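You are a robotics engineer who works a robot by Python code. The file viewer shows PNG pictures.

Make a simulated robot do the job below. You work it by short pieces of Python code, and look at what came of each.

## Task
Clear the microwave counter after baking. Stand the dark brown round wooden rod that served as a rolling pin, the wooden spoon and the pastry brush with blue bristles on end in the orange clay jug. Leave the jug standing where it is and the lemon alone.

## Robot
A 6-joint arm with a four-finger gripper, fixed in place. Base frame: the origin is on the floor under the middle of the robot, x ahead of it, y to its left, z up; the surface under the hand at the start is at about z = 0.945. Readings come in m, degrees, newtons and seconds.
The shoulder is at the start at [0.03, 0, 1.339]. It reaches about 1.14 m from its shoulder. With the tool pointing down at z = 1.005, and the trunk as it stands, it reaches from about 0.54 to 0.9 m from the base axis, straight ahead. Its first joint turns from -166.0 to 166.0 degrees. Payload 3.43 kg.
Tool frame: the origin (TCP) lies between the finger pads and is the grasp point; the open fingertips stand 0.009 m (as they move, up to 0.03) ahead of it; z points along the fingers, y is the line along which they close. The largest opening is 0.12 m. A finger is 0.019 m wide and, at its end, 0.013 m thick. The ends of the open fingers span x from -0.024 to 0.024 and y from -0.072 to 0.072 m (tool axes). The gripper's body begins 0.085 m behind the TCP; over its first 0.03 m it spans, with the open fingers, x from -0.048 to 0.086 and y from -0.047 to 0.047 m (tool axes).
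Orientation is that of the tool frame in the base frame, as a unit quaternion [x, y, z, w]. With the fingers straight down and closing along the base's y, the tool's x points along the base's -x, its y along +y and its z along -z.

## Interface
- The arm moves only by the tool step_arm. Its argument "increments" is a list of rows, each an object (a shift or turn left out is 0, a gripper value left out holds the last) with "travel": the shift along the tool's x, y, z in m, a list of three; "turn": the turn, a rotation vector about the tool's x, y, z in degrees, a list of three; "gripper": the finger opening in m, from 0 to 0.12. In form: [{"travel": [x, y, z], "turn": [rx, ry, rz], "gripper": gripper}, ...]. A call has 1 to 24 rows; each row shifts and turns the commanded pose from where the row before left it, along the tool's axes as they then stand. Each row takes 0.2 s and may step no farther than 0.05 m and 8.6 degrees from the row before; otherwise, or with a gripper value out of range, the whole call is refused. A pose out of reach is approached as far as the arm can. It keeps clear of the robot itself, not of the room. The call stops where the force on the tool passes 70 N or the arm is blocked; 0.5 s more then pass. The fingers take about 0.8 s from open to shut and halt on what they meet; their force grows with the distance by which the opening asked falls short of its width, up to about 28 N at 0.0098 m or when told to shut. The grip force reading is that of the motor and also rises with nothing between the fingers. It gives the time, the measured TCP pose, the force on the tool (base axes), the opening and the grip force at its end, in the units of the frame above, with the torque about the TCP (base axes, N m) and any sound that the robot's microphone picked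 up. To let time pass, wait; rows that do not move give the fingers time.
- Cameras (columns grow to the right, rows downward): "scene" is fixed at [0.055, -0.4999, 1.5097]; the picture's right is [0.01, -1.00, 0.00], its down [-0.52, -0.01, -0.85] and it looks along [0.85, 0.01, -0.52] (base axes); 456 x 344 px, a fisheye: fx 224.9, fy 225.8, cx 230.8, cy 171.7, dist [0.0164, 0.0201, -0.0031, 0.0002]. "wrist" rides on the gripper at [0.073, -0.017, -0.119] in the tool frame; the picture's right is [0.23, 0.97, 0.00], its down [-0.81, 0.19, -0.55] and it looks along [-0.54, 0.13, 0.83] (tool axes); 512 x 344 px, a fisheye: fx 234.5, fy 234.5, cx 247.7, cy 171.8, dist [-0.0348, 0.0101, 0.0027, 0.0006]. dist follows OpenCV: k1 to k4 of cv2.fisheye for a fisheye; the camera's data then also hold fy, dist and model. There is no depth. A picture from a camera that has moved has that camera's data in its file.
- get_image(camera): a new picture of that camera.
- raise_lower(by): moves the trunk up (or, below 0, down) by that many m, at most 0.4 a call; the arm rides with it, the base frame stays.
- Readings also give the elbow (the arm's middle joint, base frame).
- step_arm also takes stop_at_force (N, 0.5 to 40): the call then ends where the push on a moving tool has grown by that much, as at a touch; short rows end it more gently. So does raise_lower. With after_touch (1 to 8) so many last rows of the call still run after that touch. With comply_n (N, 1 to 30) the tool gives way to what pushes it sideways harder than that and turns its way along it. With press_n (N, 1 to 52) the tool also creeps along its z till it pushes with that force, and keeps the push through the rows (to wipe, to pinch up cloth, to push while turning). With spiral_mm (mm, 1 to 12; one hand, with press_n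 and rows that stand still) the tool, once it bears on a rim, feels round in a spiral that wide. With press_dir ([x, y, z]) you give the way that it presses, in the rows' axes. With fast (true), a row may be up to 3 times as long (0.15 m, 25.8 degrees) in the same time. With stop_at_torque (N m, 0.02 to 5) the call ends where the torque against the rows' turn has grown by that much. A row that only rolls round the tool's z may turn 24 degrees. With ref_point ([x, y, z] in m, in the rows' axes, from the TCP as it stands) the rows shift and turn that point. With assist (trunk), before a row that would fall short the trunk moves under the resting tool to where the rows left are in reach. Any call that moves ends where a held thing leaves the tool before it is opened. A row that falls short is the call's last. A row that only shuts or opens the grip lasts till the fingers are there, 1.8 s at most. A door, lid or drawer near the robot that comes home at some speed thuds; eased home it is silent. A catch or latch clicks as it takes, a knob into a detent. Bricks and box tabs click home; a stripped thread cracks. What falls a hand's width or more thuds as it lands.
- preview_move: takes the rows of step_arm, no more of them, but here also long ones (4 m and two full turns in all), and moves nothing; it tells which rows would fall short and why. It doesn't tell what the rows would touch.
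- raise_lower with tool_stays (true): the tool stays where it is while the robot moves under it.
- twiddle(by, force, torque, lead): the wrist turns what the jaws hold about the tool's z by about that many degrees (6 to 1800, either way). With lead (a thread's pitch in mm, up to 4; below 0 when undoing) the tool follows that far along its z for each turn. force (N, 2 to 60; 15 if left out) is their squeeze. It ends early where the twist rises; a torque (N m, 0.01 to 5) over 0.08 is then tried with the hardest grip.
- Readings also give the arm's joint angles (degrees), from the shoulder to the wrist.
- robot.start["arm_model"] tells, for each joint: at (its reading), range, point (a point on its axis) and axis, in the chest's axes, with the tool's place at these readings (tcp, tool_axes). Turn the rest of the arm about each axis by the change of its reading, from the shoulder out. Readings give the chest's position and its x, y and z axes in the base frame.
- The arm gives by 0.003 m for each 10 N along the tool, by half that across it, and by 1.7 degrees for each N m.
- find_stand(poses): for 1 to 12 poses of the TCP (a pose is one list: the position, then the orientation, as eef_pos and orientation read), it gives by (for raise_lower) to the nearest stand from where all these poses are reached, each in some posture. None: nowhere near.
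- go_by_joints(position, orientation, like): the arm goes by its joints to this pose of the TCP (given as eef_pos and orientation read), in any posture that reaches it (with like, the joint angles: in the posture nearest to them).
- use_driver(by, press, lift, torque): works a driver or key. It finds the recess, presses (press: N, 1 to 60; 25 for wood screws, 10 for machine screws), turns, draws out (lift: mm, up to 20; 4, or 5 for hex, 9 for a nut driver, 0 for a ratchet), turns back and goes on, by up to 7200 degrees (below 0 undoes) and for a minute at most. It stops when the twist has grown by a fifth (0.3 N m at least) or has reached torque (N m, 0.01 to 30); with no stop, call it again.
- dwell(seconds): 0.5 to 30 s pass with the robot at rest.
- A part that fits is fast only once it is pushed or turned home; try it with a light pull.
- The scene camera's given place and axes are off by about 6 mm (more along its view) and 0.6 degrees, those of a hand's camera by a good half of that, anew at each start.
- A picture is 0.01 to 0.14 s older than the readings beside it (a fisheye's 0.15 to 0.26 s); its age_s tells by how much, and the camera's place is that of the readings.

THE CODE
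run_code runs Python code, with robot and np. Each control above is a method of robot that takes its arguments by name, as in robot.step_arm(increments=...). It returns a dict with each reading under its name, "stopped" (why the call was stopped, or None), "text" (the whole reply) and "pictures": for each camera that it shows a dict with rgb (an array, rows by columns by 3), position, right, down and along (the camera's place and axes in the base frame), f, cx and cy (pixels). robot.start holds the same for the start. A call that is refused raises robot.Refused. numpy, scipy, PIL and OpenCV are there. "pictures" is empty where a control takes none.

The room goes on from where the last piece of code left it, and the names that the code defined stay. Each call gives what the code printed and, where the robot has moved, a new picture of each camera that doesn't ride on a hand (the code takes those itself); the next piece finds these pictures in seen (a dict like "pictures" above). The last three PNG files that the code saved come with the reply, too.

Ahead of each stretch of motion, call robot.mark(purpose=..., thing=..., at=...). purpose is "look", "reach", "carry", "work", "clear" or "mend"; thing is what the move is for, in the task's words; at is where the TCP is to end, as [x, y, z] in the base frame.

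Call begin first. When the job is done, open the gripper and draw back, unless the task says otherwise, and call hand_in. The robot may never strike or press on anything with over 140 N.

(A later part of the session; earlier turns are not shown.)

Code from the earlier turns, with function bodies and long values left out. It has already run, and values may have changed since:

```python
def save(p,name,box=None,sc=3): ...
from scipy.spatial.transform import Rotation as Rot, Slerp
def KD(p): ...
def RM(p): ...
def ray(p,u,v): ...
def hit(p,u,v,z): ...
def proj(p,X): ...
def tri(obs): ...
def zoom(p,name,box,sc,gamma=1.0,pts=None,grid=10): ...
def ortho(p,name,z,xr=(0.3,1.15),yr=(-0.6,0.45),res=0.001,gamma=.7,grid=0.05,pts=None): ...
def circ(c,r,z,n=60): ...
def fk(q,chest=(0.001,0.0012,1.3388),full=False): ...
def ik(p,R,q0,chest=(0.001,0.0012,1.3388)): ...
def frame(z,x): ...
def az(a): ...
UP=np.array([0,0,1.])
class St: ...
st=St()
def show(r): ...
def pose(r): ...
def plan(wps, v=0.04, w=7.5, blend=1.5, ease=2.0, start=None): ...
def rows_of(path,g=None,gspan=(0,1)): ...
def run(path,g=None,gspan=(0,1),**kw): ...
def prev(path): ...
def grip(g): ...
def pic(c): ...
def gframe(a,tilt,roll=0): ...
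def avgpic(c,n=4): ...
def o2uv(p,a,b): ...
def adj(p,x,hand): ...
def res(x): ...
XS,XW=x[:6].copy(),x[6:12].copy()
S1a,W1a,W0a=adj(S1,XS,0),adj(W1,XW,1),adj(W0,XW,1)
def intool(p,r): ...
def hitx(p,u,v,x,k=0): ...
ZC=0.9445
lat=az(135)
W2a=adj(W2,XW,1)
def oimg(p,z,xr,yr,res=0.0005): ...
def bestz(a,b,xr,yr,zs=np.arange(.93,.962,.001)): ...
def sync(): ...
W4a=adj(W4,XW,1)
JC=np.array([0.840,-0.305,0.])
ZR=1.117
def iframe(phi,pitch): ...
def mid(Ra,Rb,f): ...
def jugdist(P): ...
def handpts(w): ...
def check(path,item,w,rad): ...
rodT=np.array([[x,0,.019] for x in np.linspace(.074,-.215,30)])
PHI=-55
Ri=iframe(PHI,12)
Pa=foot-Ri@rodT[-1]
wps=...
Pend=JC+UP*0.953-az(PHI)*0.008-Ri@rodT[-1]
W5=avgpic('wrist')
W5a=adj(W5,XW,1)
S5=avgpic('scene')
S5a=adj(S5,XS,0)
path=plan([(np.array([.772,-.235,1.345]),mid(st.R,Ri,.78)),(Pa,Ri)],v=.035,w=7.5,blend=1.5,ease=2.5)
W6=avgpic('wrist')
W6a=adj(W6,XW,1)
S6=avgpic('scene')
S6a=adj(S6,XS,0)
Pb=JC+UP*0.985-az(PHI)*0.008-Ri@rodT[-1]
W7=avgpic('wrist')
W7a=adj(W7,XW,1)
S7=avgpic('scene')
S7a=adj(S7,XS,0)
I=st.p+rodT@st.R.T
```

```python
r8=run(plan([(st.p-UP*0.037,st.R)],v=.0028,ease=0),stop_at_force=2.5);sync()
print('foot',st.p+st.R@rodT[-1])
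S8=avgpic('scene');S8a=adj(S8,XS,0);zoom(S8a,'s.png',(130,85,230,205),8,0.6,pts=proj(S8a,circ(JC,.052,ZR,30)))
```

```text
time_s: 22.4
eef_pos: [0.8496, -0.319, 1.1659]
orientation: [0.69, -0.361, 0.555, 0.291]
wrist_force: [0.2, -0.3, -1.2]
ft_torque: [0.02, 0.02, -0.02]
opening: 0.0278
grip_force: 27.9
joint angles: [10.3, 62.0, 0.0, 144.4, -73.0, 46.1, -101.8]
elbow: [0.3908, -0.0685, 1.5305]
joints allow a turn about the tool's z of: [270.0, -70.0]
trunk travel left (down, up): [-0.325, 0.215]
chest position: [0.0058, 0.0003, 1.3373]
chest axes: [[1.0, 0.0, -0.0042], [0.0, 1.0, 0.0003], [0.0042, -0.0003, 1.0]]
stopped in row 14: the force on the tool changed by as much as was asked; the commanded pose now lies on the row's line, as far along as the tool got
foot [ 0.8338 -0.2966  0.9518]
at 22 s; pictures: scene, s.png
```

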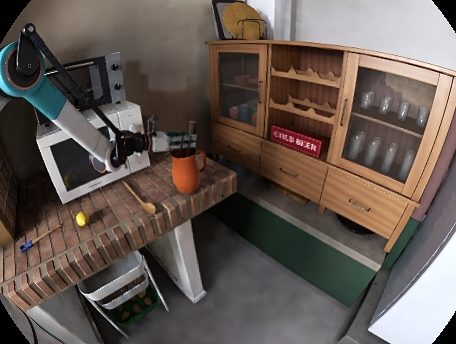

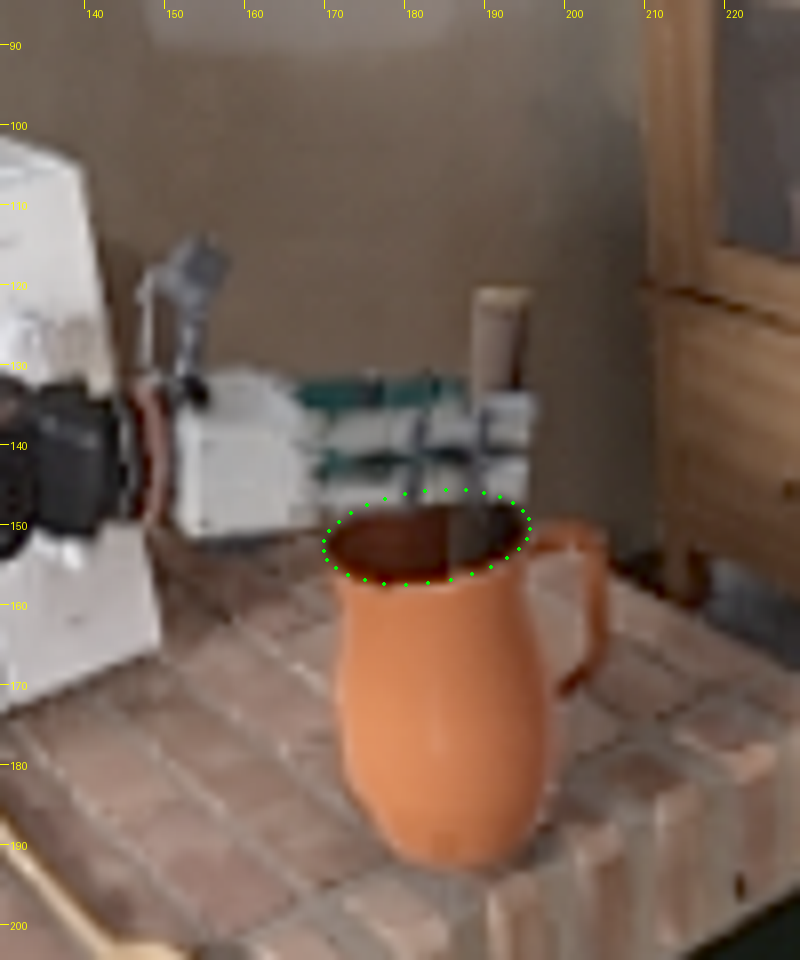

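```python
back=st.p-st.R[:,2]*0.09+UP*0.005
robot.mark(purpose='clear',thing='dark brown round wooden rod',at=back.tolist())
r=robot.step_arm(increments=[{'gripper':0.033},{'gripper':0.045},{}]);st.last=r;st.g=.045;show(r);sync()
print('tail',tri([(W1a,243.3,168.3),(W0a,167,195.5),(W5a,264.5,255)]))
print('neck',tri([(W1a,269,88),(W2a,338,149),(W4a,371,186.5),(W5a,317.5,142.5)]))
for i,p in enumerate((W1a,W2a)): ortho(p,'o%d.png'%i,0.954,(0.62,0.9),(-0.24,0.04),0.0004,gamma=.8,grid=.02,pts=[np.array([.7097,-.1439])*(1-f)+f*np.array([.8591,.0066]) for f in np.linspace(-.4,1,15)])
S9=avgpic('scene');S9a=adj(S9,XS,0);zoom(S9a,'s.png',(130,85,230,205),8,0.6,pts=proj(S9a,circ(JC,.052,ZR,30)))
```

```text
stopped None | t 23.8 pos [0.8498, -0.3193, 1.166] F [-0.1, 0.6, 0.5] T [0.01, 0.01, 0.01] open 0.0452 gf 0.0 q [10.4, 62.1, 0.0, 144.5, -73.2, 45.9, -101.4]
tail (array([0.8603, 0.0064, 0.9563]), [np.float64(0.0008049924041480299), np.float64(0.0011896744209430688), np.float64(0.0019864090590569062)])
neck (array([ 0.7097, -0.1444,  0.9571]), [np.float64(0.0009335501676265889), np.float64(0.0003608854665054779), np.float64(0.00046341199977151823), np.float64(0.0009047448548749886)])
at 24 s; pictures: scene, o0.png, o1.png, s.png
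```

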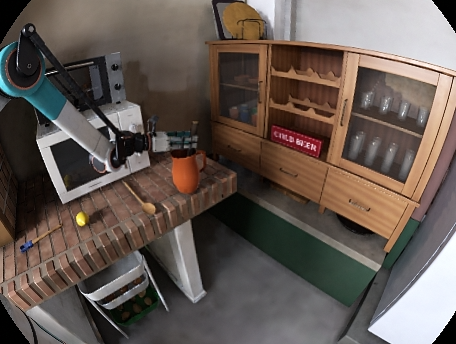

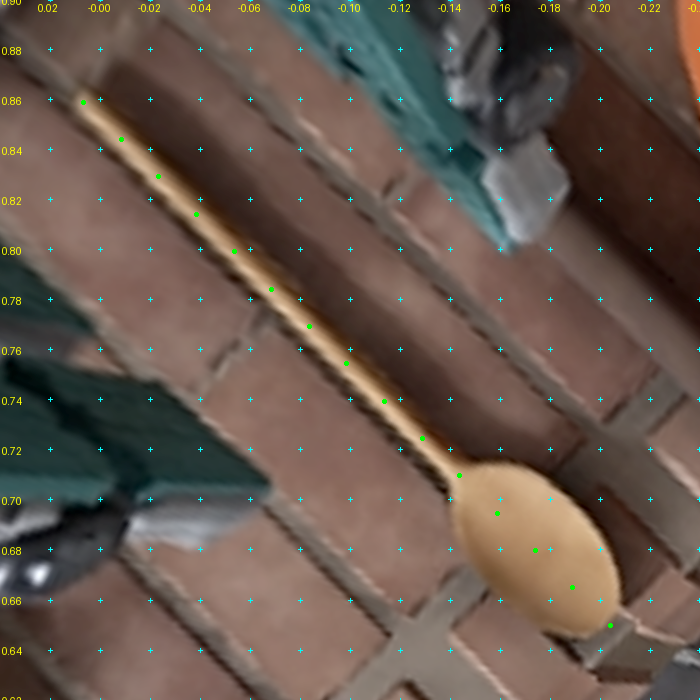

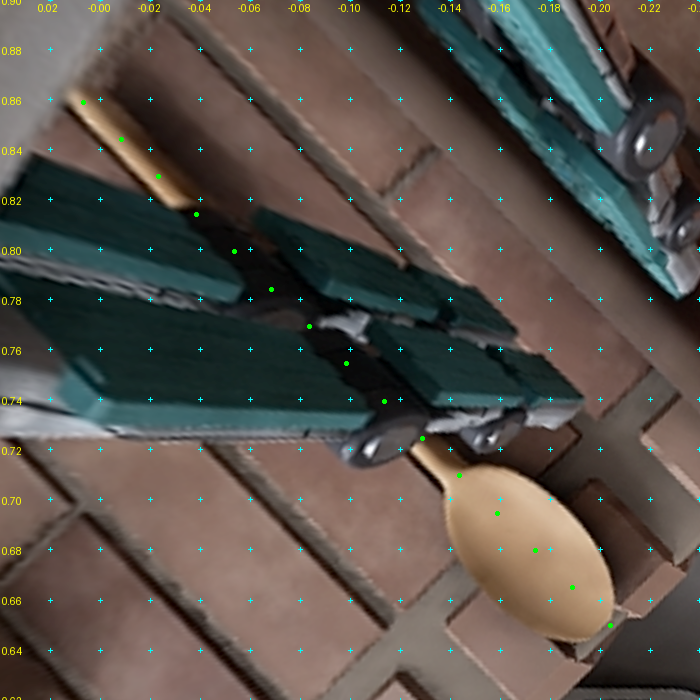

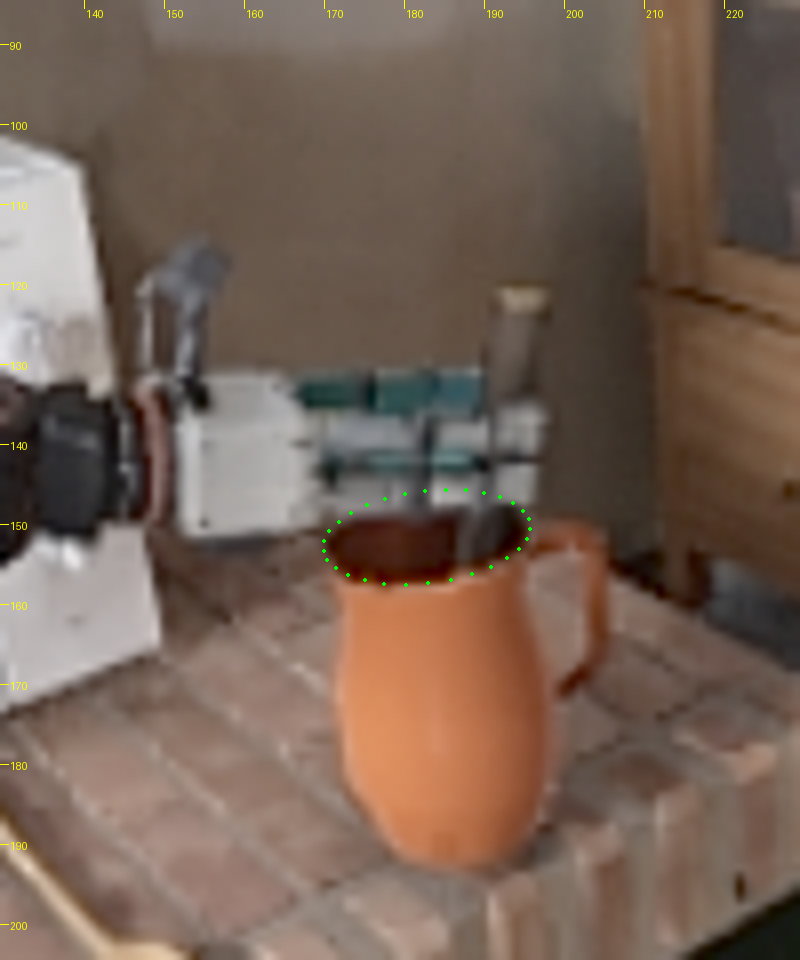

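```python
spN=np.array([.7097,-.1441,.955]);spT=np.array([.860,.0065,.955]);spd=(spT-spN)/np.linalg.norm(spT-spN)
Rs=gframe(45,0,0)
gs=spN+0.030*spd;Ps=np.array([gs[0],gs[1],ZC+0.030+0.002])
pre=Ps+UP*0.04
pth1=plan([(back,st.R)],v=.03,ease=1.5)
pth2=plan([(np.array([.745,-.185,1.12]),mid(st.R,Rs,.55)),(pre,Rs)],v=.035,w=7.8,start=(back,st.R))
check(pth1+pth2,np.zeros((1,3)),.045,0);prev(pth1+pth2)
```

```text
[ 0.8453 -0.3127  1.1682] item: jug 0.067 mw 0.297 zmin 1.168 | hand: jug 0.020 mw 0.198 [  10.   58.    0.   75. -105.   46.  -57.]
[ 0.8322 -0.2938  1.1745] item: jug 0.069 mw 0.292 zmin 1.174 | hand: jug 0.030 mw 0.192 [   8.   56.    0.   78. -105.   47.  -56.]
[ 0.8172 -0.2722  1.1817] item: jug 0.066 mw 0.286 zmin 1.182 | hand: jug 0.035 mw 0.187 [   7.   53.    0.   82. -104.   49.  -55.]
[ 0.8041 -0.2533  1.188 ] item: jug 0.072 mw 0.281 zmin 1.188 | hand: jug 0.039 mw 0.182 [   5.   51.    0.   85. -104.   50.  -54.]
[ 0.7995 -0.2467  1.1902] item: jug 0.076 mw 0.279 zmin 1.190 | hand: jug 0.041 mw 0.180 [   5.   51.    0.   86. -104.   51.  -54.]
[ 0.7978 -0.2448  1.1879] item: jug 0.074 mw 0.279 zmin 1.188 | hand: jug 0.038 mw 0.175 [   4.   51.    0.   85. -102.   51.  -55.]
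[ 0.7926 -0.2389  1.1812] item: jug 0.071 mw 0.278 zmin 1.181 | hand: jug 0.032 mw 0.162 [  4.  50.   0.  85. -95.  52. -56.]
[ 0.7855 -0.2308  1.1721] item: jug 0.068 mw 0.277 zmin 1.172 | hand: jug 0.031 mw 0.146 [  3.  50.   0.  83. -86.  54. -58.]
[ 0.7784 -0.2228  1.1629] item: jug 0.068 mw 0.276 zmin 1.163 | hand: jug 0.034 mw 0.134 [  2.  50.   0.  82. -77.  55. -59.]
[ 0.7713 -0.2147  1.1538] item: jug 0.072 mw 0.274 zmin 1.154 | hand: jug 0.038 mw 0.125 [  2.  50.   0.  81. -69.  57. -60.]
[ 0.7642 -0.2067  1.1447] item: jug 0.077 mw 0.273 zmin 1.145 | hand: jug 0.039 mw 0.119 [  2.  49.   0.  79. -61.  58. -61.]
[ 0.7571 -0.1987  1.1355] item: jug 0.085 mw 0.272 zmin 1.136 | hand: jug 0.039 mw 0.117 [  2.  49.   0.  78. -53.  60. -61.]
[ 0.7507 -0.1903  1.1253] item: jug 0.094 mw 0.270 zmin 1.125 | hand: jug 0.042 mw 0.118 [  3.  49.   0.  77. -46.  62. -61.]
[ 0.7457 -0.1815  1.113 ] item: jug 0.103 mw 0.267 zmin 1.113 | hand: jug 0.051 mw 0.121 [  4.  50.   0.  76. -39.  63. -60.]
[ 0.7422 -0.1721  1.0984] item: jug 0.115 mw 0.263 zmin 1.098 | hand: jug 0.065 mw 0.126 [  4.  51.   0.  75. -33.  64. -59.]
[ 0.7398 -0.1622  1.0821] item: jug 0.123 mw 0.257 zmin 1.082 | hand: jug 0.071 mw 0.133 [  5.  52.   0.  73. -26.  64. -58.]
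[ 0.7376 -0.1523  1.0656] item: jug 0.130 mw 0.251 zmin 1.066 | hand: jug 0.079 mw 0.143 [  6.  53.   0.  72. -20.  65. -57.]
[ 0.7353 -0.1424  1.0491] item: jug 0.136 mw 0.245 zmin 1.049 | hand: jug 0.087 mw 0.156 [  7.  54.   0.  72. -13.  65. -56.]
[ 0.7331 -0.1326  1.0326] item: jug 0.143 mw 0.240 zmin 1.033 | hand: jug 0.096 mw 0.171 [  9.  55.   0.  71.  -7.  64. -55.]
[ 0.7314 -0.1253  1.0205] item: jug 0.150 mw 0.235 zmin 1.021 | hand: jug 0.102 mw 0.182 [ 10.  56.   0.  71.  -2.  64. -55.]
[ 0.7309 -0.1229  1.0165] item: jug 0.152 mw 0.234 zmin 1.017 | hand: jug 0.105 mw 0.184 [ 10.  56.   0.  71.  -0.  64. -55.]
21 every row is in reach
at 24 s; pictures: scene
```

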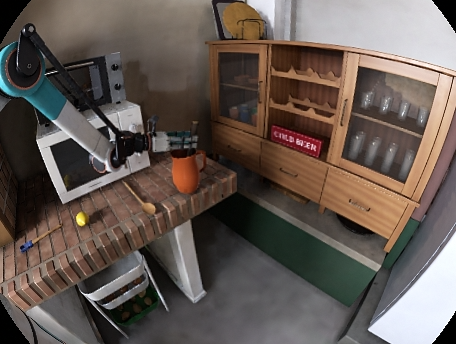

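```python
def midframe(phi=-50,pitch=48,roll=45):
    R=iframe(phi,pitch);return R@Rot.from_rotvec([0,0,np.radians(roll)]).as_matrix()
Rm=midframe();print(Rm[:,0],np.degrees(Rot.from_matrix(Rm.T@Rs).magnitude()),np.degrees(Rot.from_matrix(Rm.T@st.R).magnitude()))
assert np.degrees(Rot.from_matrix(Rm.T@Rs).magnitude())<75
r=run(pth1);sync()
Wb=adj(pic('wrist'),XW,1)
robot.mark(purpose='reach',thing='wooden spoon',at=Ps.tolist())
pth2=plan([(np.array([.748,-.185,1.125]),Rm),(pre,Rs)],v=.035,w=7.8)
r10=run(pth2,g=0.035);sync()
W10a=adj(avgpic('wrist'),XW,1);S10a=adj(avgpic('scene'),XS,0)
zoom(W10a,'w.png',(0,0,512,344),3,0.7,grid=20,pts=proj(W10a,[spN+f*(spT-spN) for f in np.linspace(0,1,11)]))
zoom(Wb,'w2.png',(0,0,512,344),2.5,0.6,grid=20,pts=proj(Wb,circ(JC,.052,ZR)))
zoom(S10a,'s.png',(100,100,230,230),8,0.6,pts=proj(S10a,circ(JC,.052,ZR,30)))
```

```text
[-0.2039 -0.8571  0.4731] 57.368380916369304 54.910152388174446
stopped None | t 25.9 pos [0.799, -0.2485, 1.1904] F [0.4, 0.2, -0.2] T [0.02, -0.01, -0.05] open 0.0452 gf 0.0 q [4.9, 54.7, 0.0, 150.3, -74.6, 51.2, -99.4]
rows 5 err [-0.0005 -0.0018  0.0002] [ 0. -0. -0.]
stopped None | t 29.6 pos [0.7293, -0.1232, 1.0174] F [-0.4, 0.0, 0.3] T [0.01, 0.03, -0.01] open 0.0361 gf 0.0 q [9.9, 58.8, 0.0, 139.4, -0.4, 89.8, -55.2]
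rows 17 err [-0.0016 -0.0003  0.0009] [-0.3614 -0.0257  0.2838]
at 30 s; pictures: scene, w.png, w2.png, s.png
```

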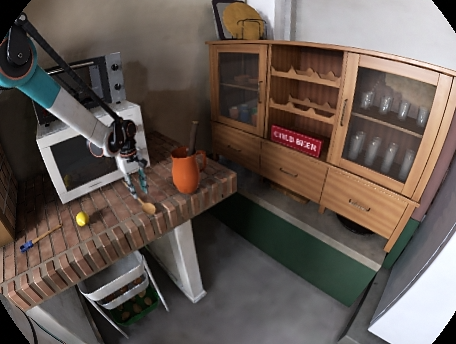

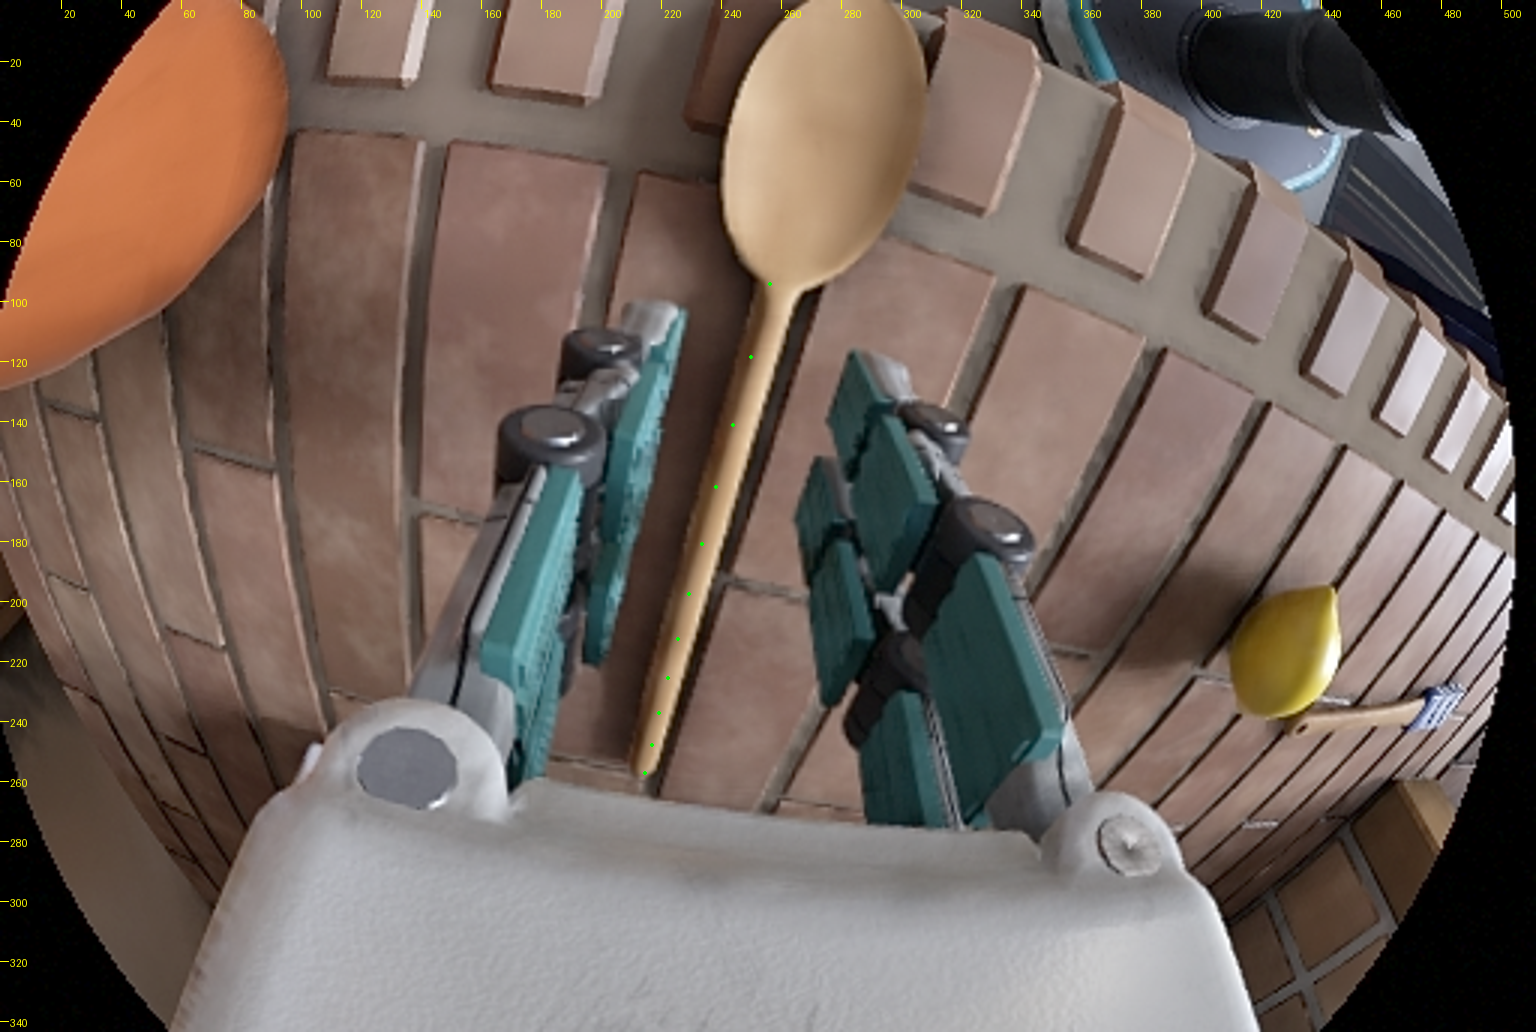

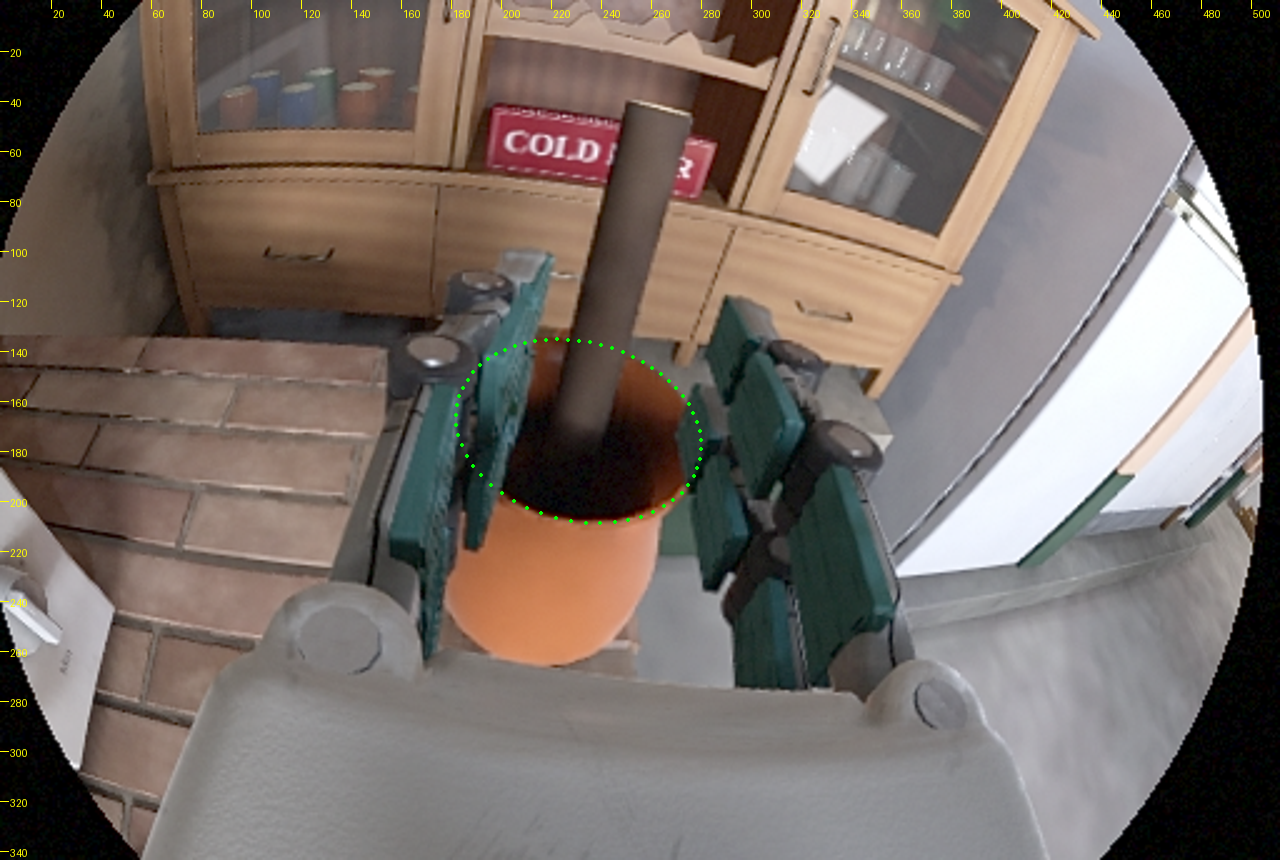

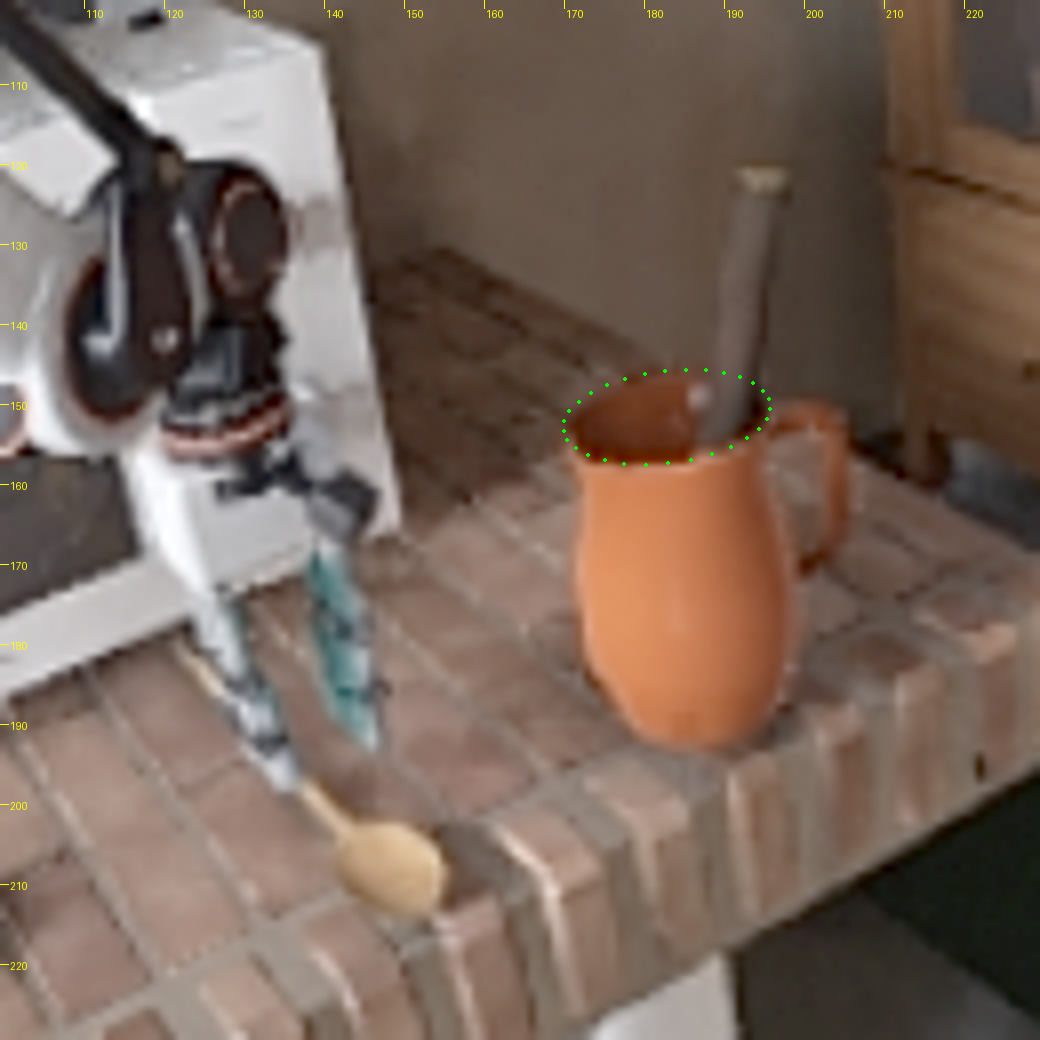

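```python
Ps2=Ps+lat*0.001;Ps2[2]=0.9755
r=run(plan([(Ps2,Rs)],v=.005,ease=2),g=0.028,stop_at_force=4);sync()
if not r['stopped']:
    r11=robot.step_arm(increments=[{'gripper':0.0},{},{}]);st.last=r11;st.g=0;show(r11);sync()
W11a=adj(avgpic('wrist'),XW,1)
zoom(W11a,'w.png',(100,0,400,300),4,0.7,grid=20,pts=proj(W11a,[spN+f*(spT-spN) for f in np.linspace(0,1,11)]))
```

```text
stopped None | t 32.3 pos [0.7301, -0.121, 0.9746] F [-0.2, 0.0, 1.2] T [-0.01, -0.03, 0.02] open 0.0273 gf 0.1 q [9.9, 63.3, 0.0, 142.1, 0.1, 90.0, -54.7]
rows 11 err [-0.0001  0.0012 -0.0009] [ 0.1241  0.2995 -0.0776]
stopped None | t 33.5 pos [0.7301, -0.1211, 0.9741] F [0.2, 0.0, -0.3] T [0.0, 0.0, 0.05] open 0.0 gf 22.1 q [9.9, 63.4, 0.0, 142.1, 0.1, 90.1, -54.7]
at 34 s; pictures: scene, w.png
```

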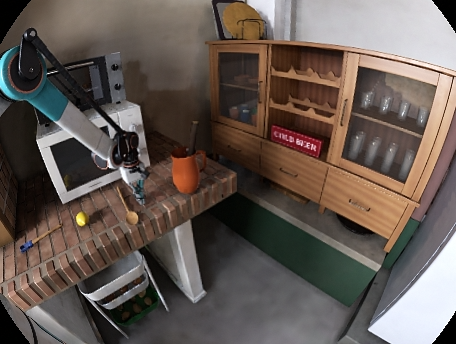

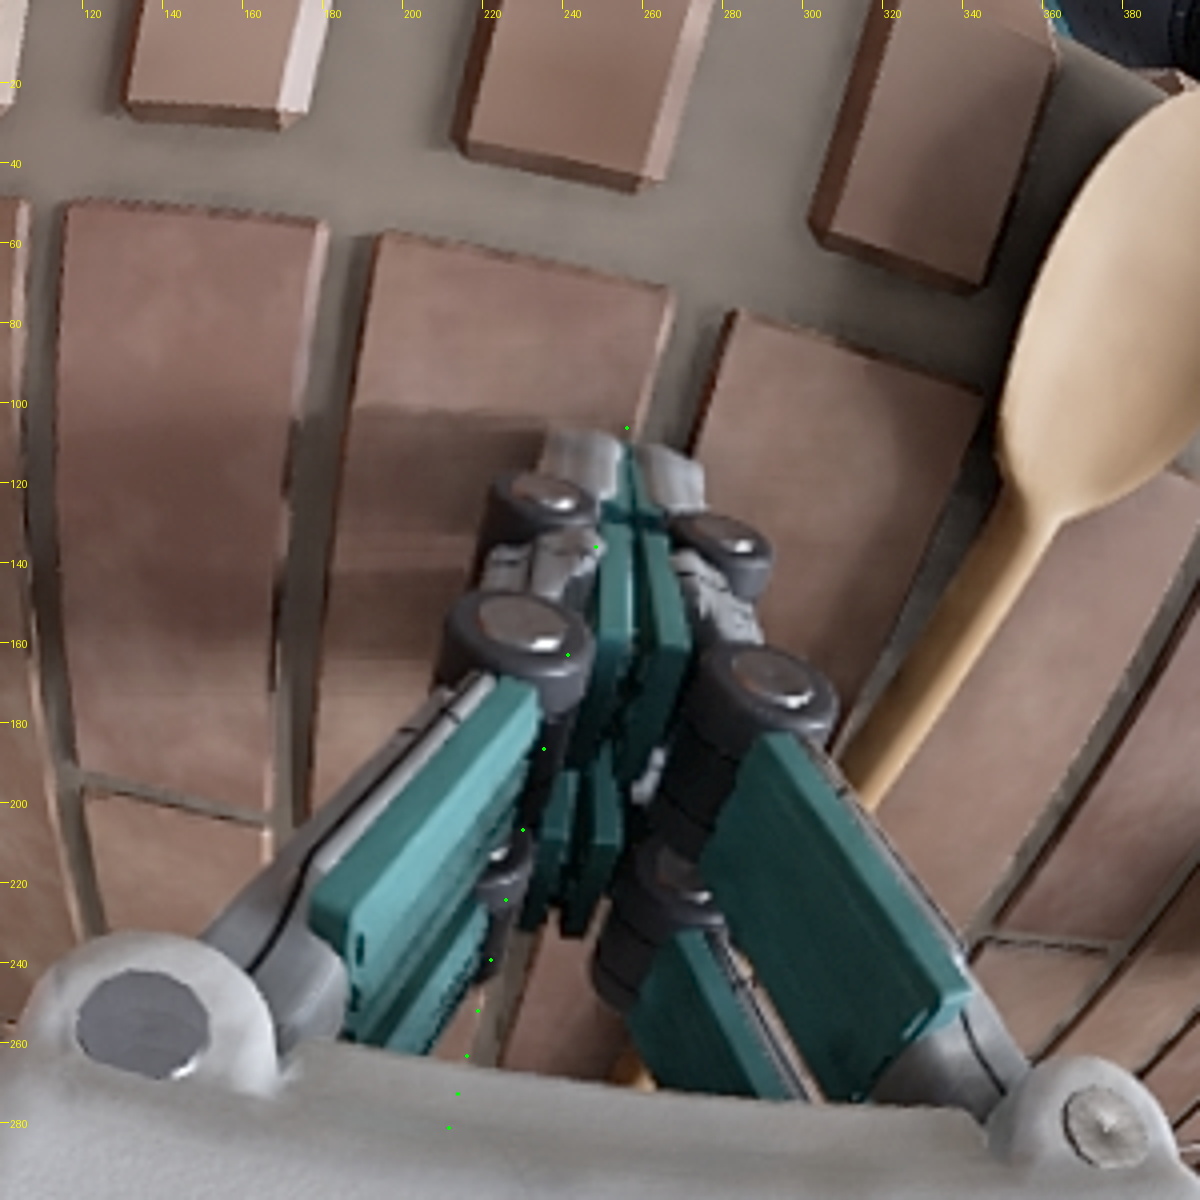

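```python
print(r11['text'])
W11a=adj(avgpic('wrist'),XW,1);S11a=adj(avgpic('scene'),XS,0)
ortho(W11a,'o0.png',0.955,(0.54,0.9),(-0.24,0.16),0.0004,gamma=.8,grid=.02)
ortho(S11a,'o1.png',0.955,(0.54,0.9),(-0.24,0.16),0.0004,gamma=.8,grid=.02)
zoom(S11a,'s.png',(10,110,230,270),5,0.7,pts=proj(S11a,circ(JC,.052,ZR,30)))
```

```text
time_s: 33.5
eef_pos: [0.7301, -0.1211, 0.9741]
orientation: [-0.382, 0.924, 0.002, -0.002]
wrist_force: [0.2, 0.0, -0.3]
mean force: [0.13, -0.23, 0.19]
ft_torque: [0.0, 0.0, 0.05]
opening: 0.0
grip_force: 22.1
joint angles: [9.9, 63.4, 0.0, 142.1, 0.1, 90.1, -54.7]
elbow: [0.398, -0.0639, 1.5254]
joints allow a turn about the tool's z of: [220.0, -110.0]
trunk travel left (down, up): [-0.325, 0.215]
chest position: [0.006, 0.0002, 1.3388]
chest axes: [[1.0, 0.0, -0.0041], [0.0, 1.0, 0.0], [0.0041, 0.0, 1.0]]
at 34 s; pictures: o0.png, o1.png, s.png
```

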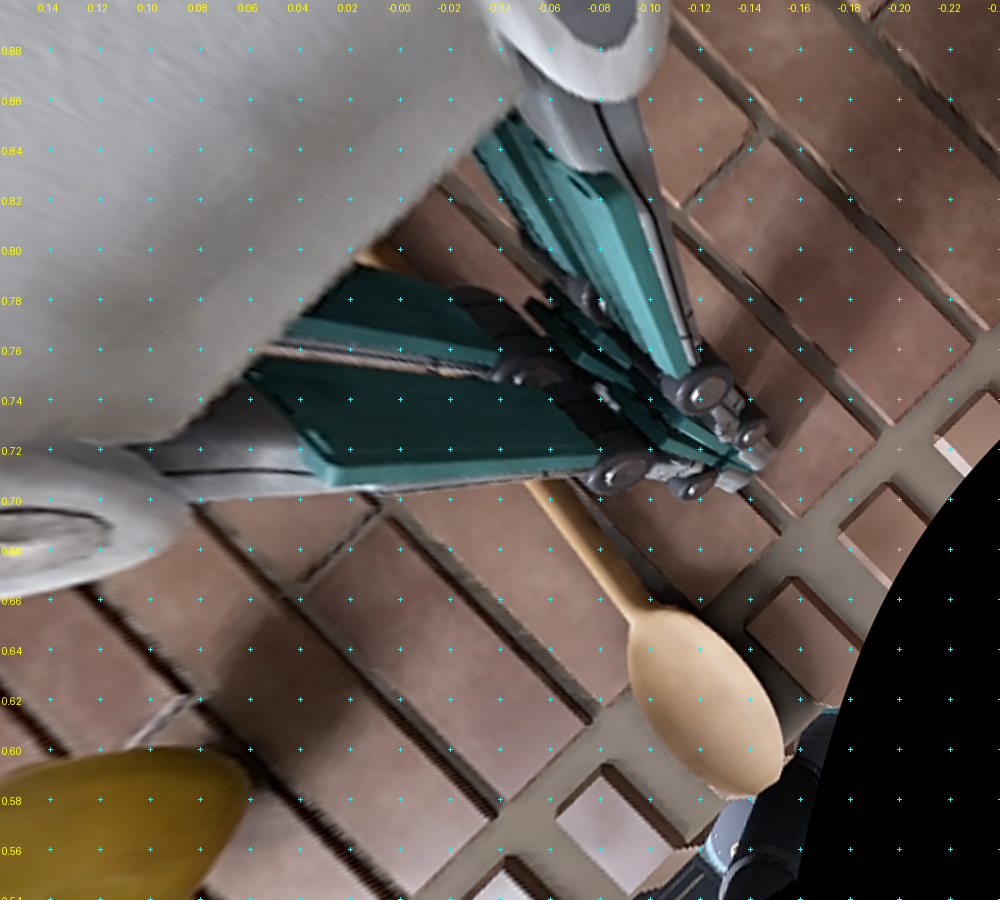

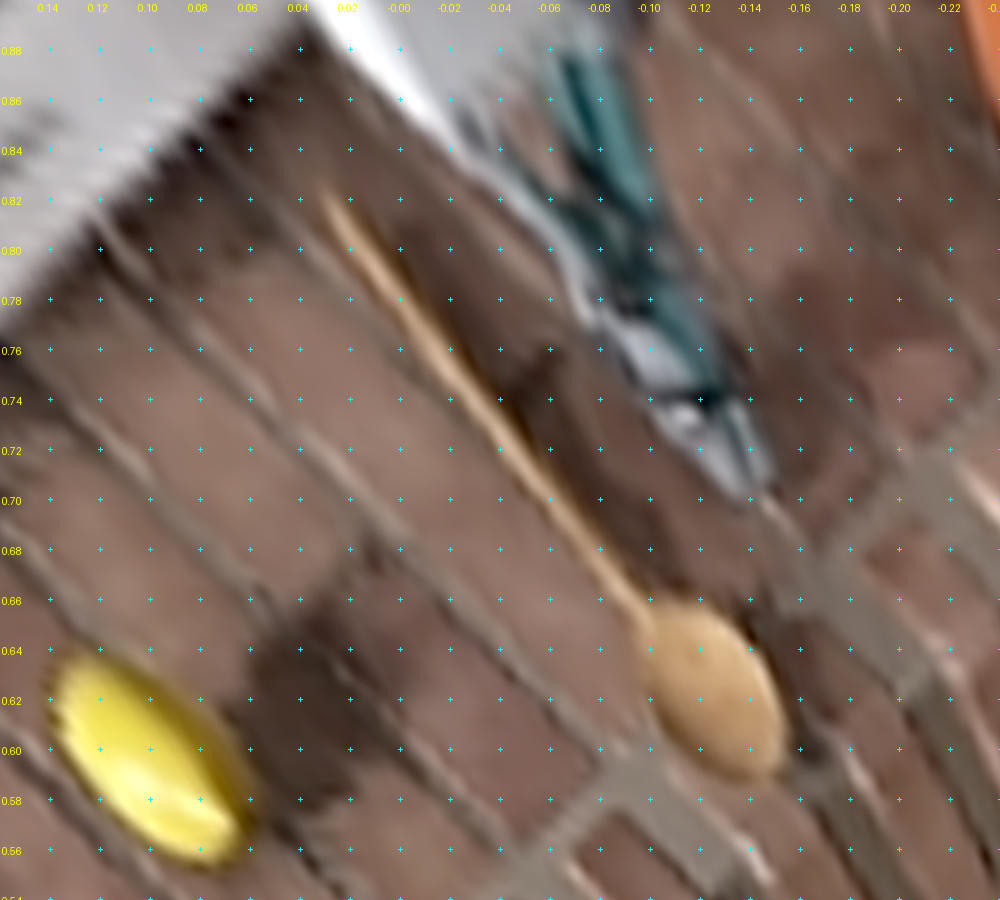

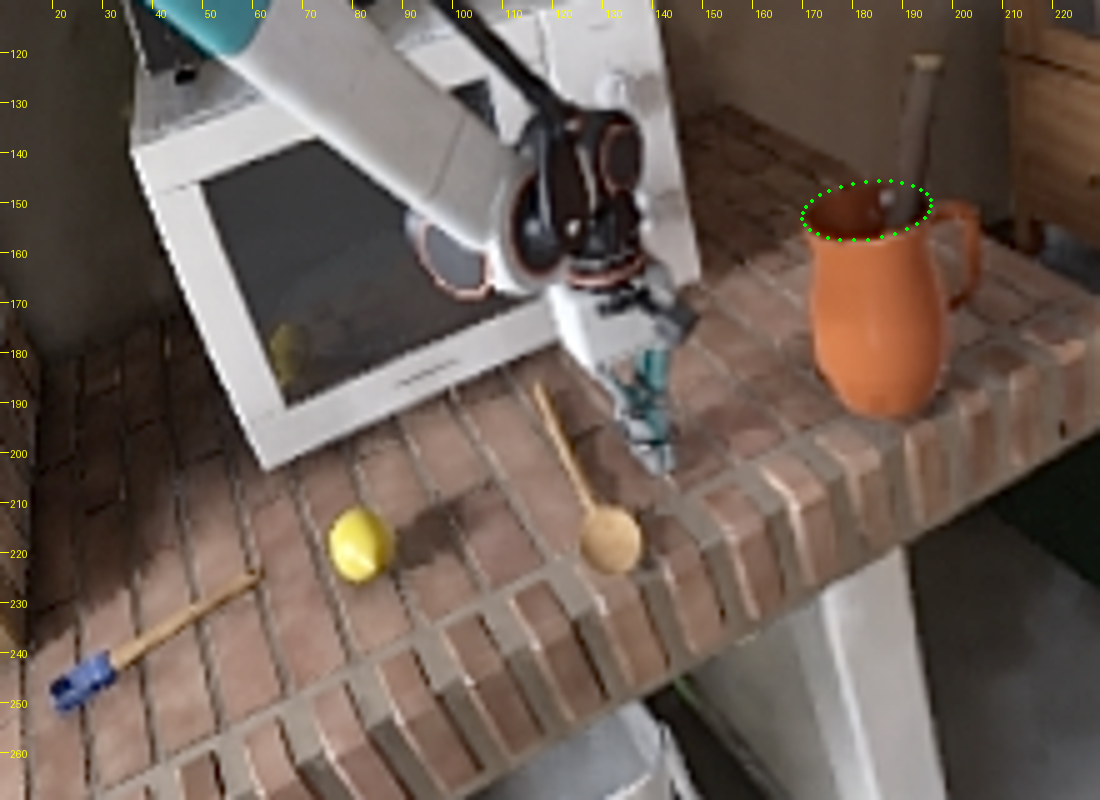

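```python
spN=np.array([.6525,-.0965,.955]);spd=az(36.7);spT=spN+0.213*spd
Rs=gframe(36.7,0,0);gs=spN+0.030*spd;Ps=np.array([gs[0],gs[1],0.976])
robot.mark(purpose='mend',thing='wooden spoon',at=Ps.tolist())
r=run(plan([(st.p+UP*0.04,st.R),(Ps+UP*0.04,Rs),(Ps+UP*0.028,Rs)],v=.02,blend=1.2,ease=1.5),g=0.034,gspan=(0.1,0.5));sync()
W12a=adj(avgpic('wrist'),XW,1)
zoom(W12a,'w.png',(0,0,512,344),3,0.7,grid=20,pts=proj(W12a,[spN+f*(spT-spN) for f in np.linspace(0,1,11)]))
```

```text
stopped None | t 35.5 pos [0.6763, -0.0783, 1.0065] F [-0.9, 0.2, -0.2] T [0.02, 0.01, -0.01] open 0.0341 gf 0.1 q [7.2, 55.1, 0.0, 147.8, 0.4, 89.5, -43.8]
rows 8 err [-0.0003  0.0003  0.0025] [ 0.4703 -0.3266 -0.1198]
at 36 s; pictures: scene, w.png
```

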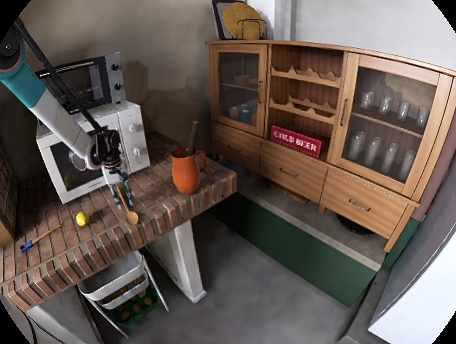

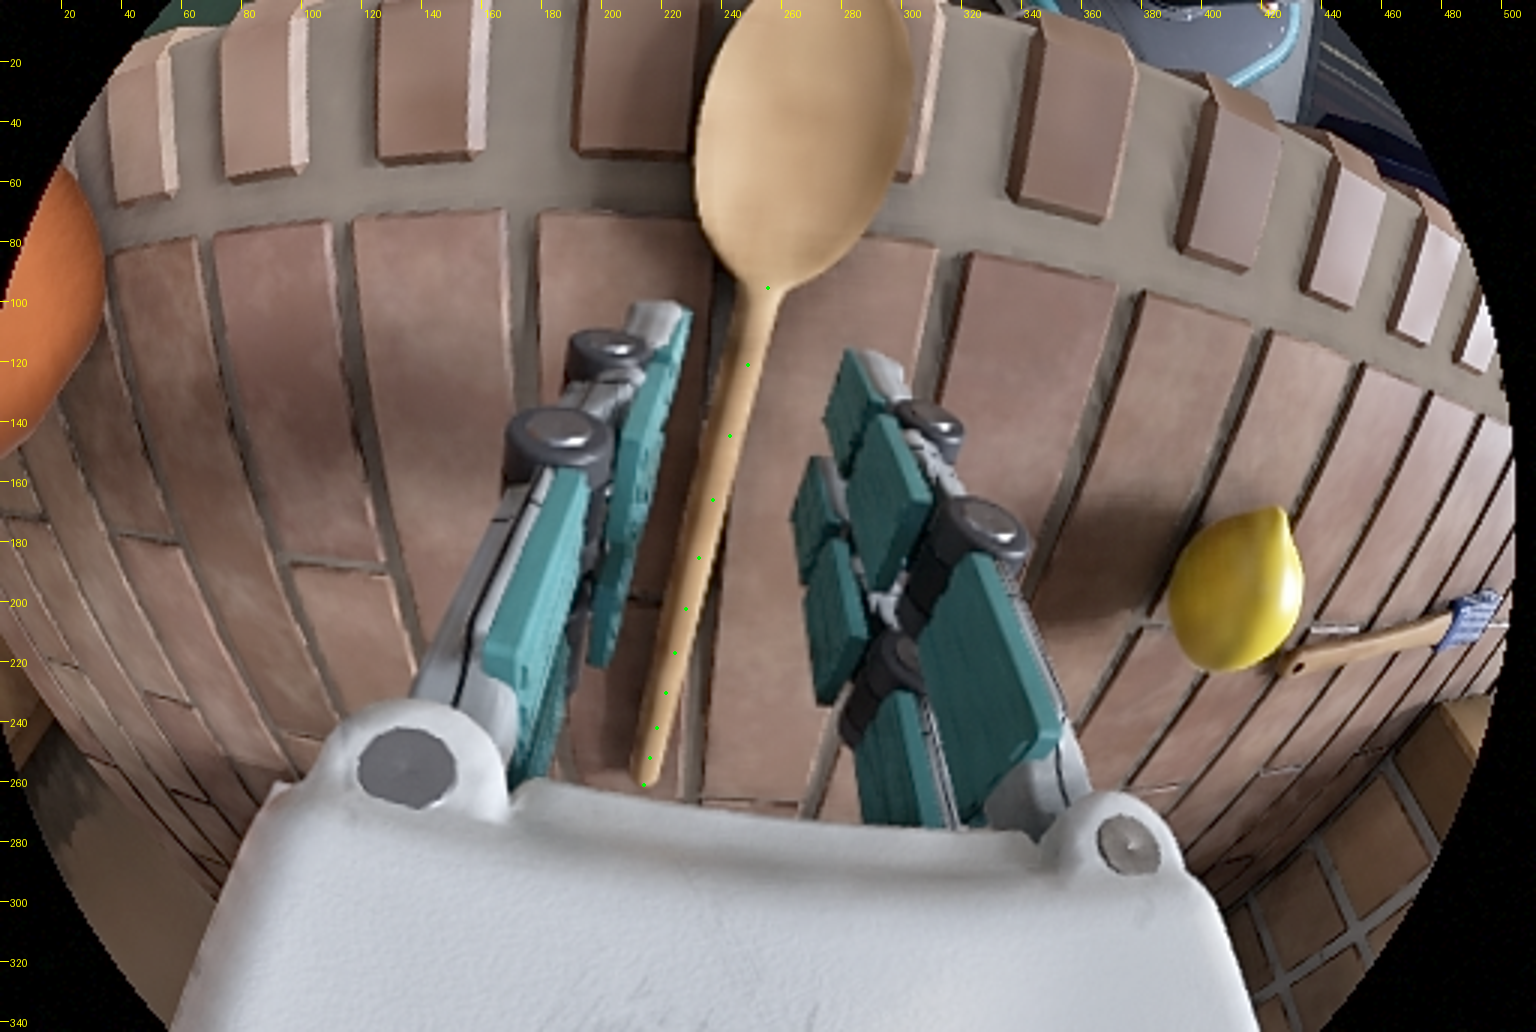

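```python
Ps2=Ps-az(126.7)*0.0012;Ps2[2]=0.976
r=run(plan([(Ps2,Rs)],v=.005,ease=2),stop_at_force=4);sync()
W13a=adj(avgpic('wrist'),XW,1)
zoom(W13a,'w.png',(100,0,400,300),3.5,0.7,grid=20,pts=proj(W13a,[spN+f*(spT-spN) for f in np.linspace(0,1,11)]))
```

```text
stopped None | t 37.5 pos [0.6791, -0.0801, 0.9757] F [0.2, 0.1, -0.2] T [0.0, 0.0, 0.0] open 0.0341 gf 0.1 q [7.0, 59.0, 0.0, 149.7, -0.2, 90.0, -43.6]
rows 9 err [ 0.0018 -0.0006 -0.0003] [-0.2169  0.2901 -0.1198]
at 38 s; pictures: scene, w.png
```

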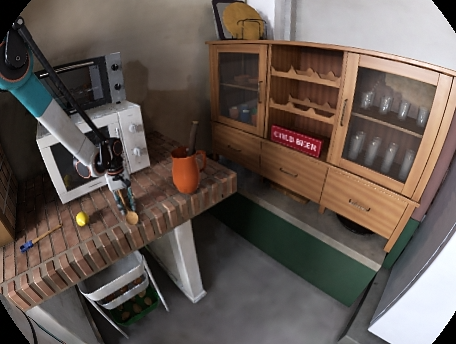

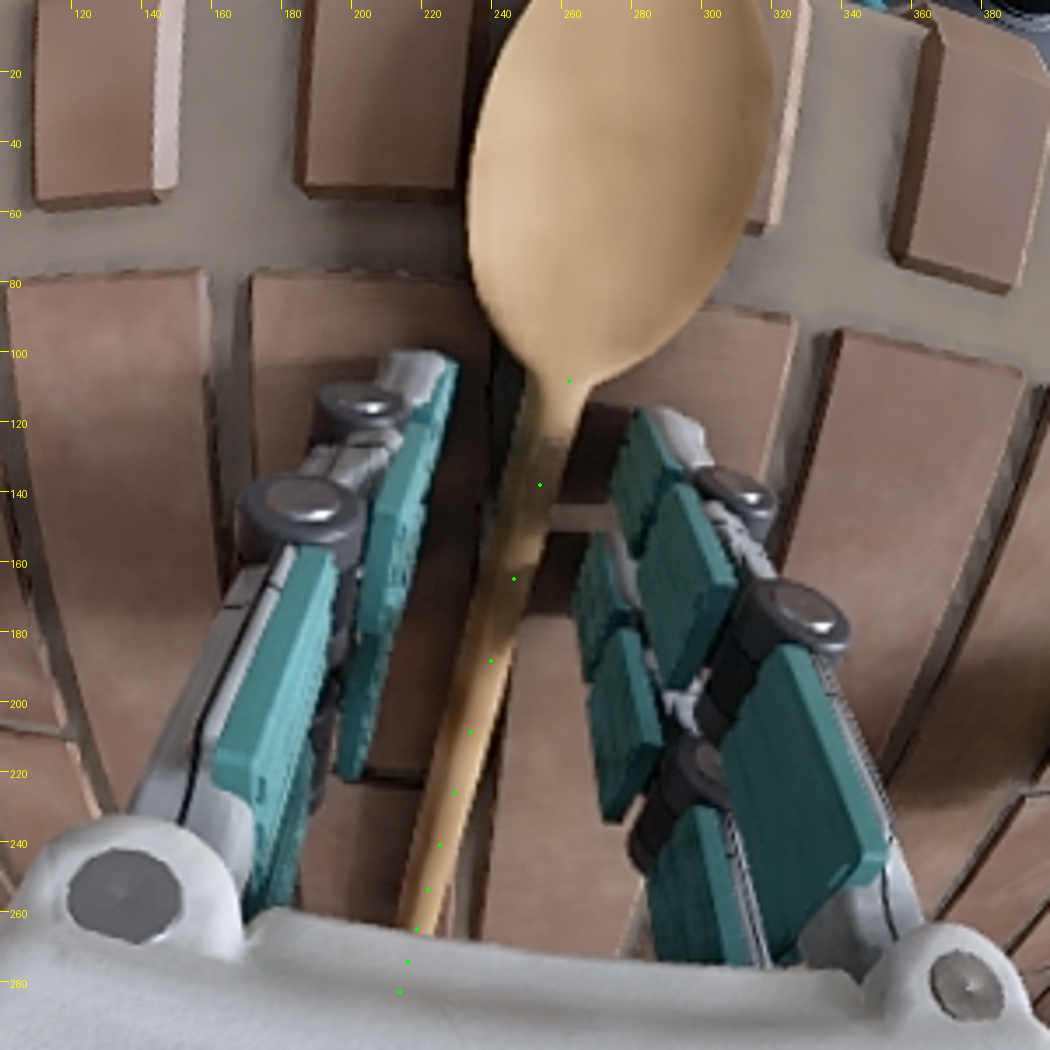

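```python
r14=robot.step_arm(increments=[{'gripper':0.018},{'gripper':0.0},{}]);st.last=r14;st.g=0;show(r14);sync()
W14a=adj(avgpic('wrist'),XW,1)
zoom(W14a,'w.png',(100,0,400,300),3.5,0.7,grid=20,pts=proj(W14a,[spN+f*(spT-spN) for f in np.linspace(0,1,11)]))
# rod pose in the jug
S14a=adj(avgpic('scene'),XS,0)
rt=tri([(S14a,194.8,121.8),(Wb,263,42)]);print(rt)
zoom(S14a,'s.png',(150,100,230,200),9,0.6,pts=proj(S14a,np.vstack([circ(JC,.052,ZR,30),rt[0]])))
```

```text
stopped None | t 38.9 pos [0.679, -0.0794, 0.9739] F [-0.2, 0.2, 0.5] T [0.0, 0.01, 0.02] open 0.0112 gf 27.6 q [7.0, 59.2, 0.0, 149.7, -0.2, 90.2, -43.6]
(array([ 0.8727, -0.357 ,  1.2311]), [np.float64(0.003138398391904778), np.float64(0.0031383983919048655)])
at 39 s; pictures: scene, w.png, s.png
```

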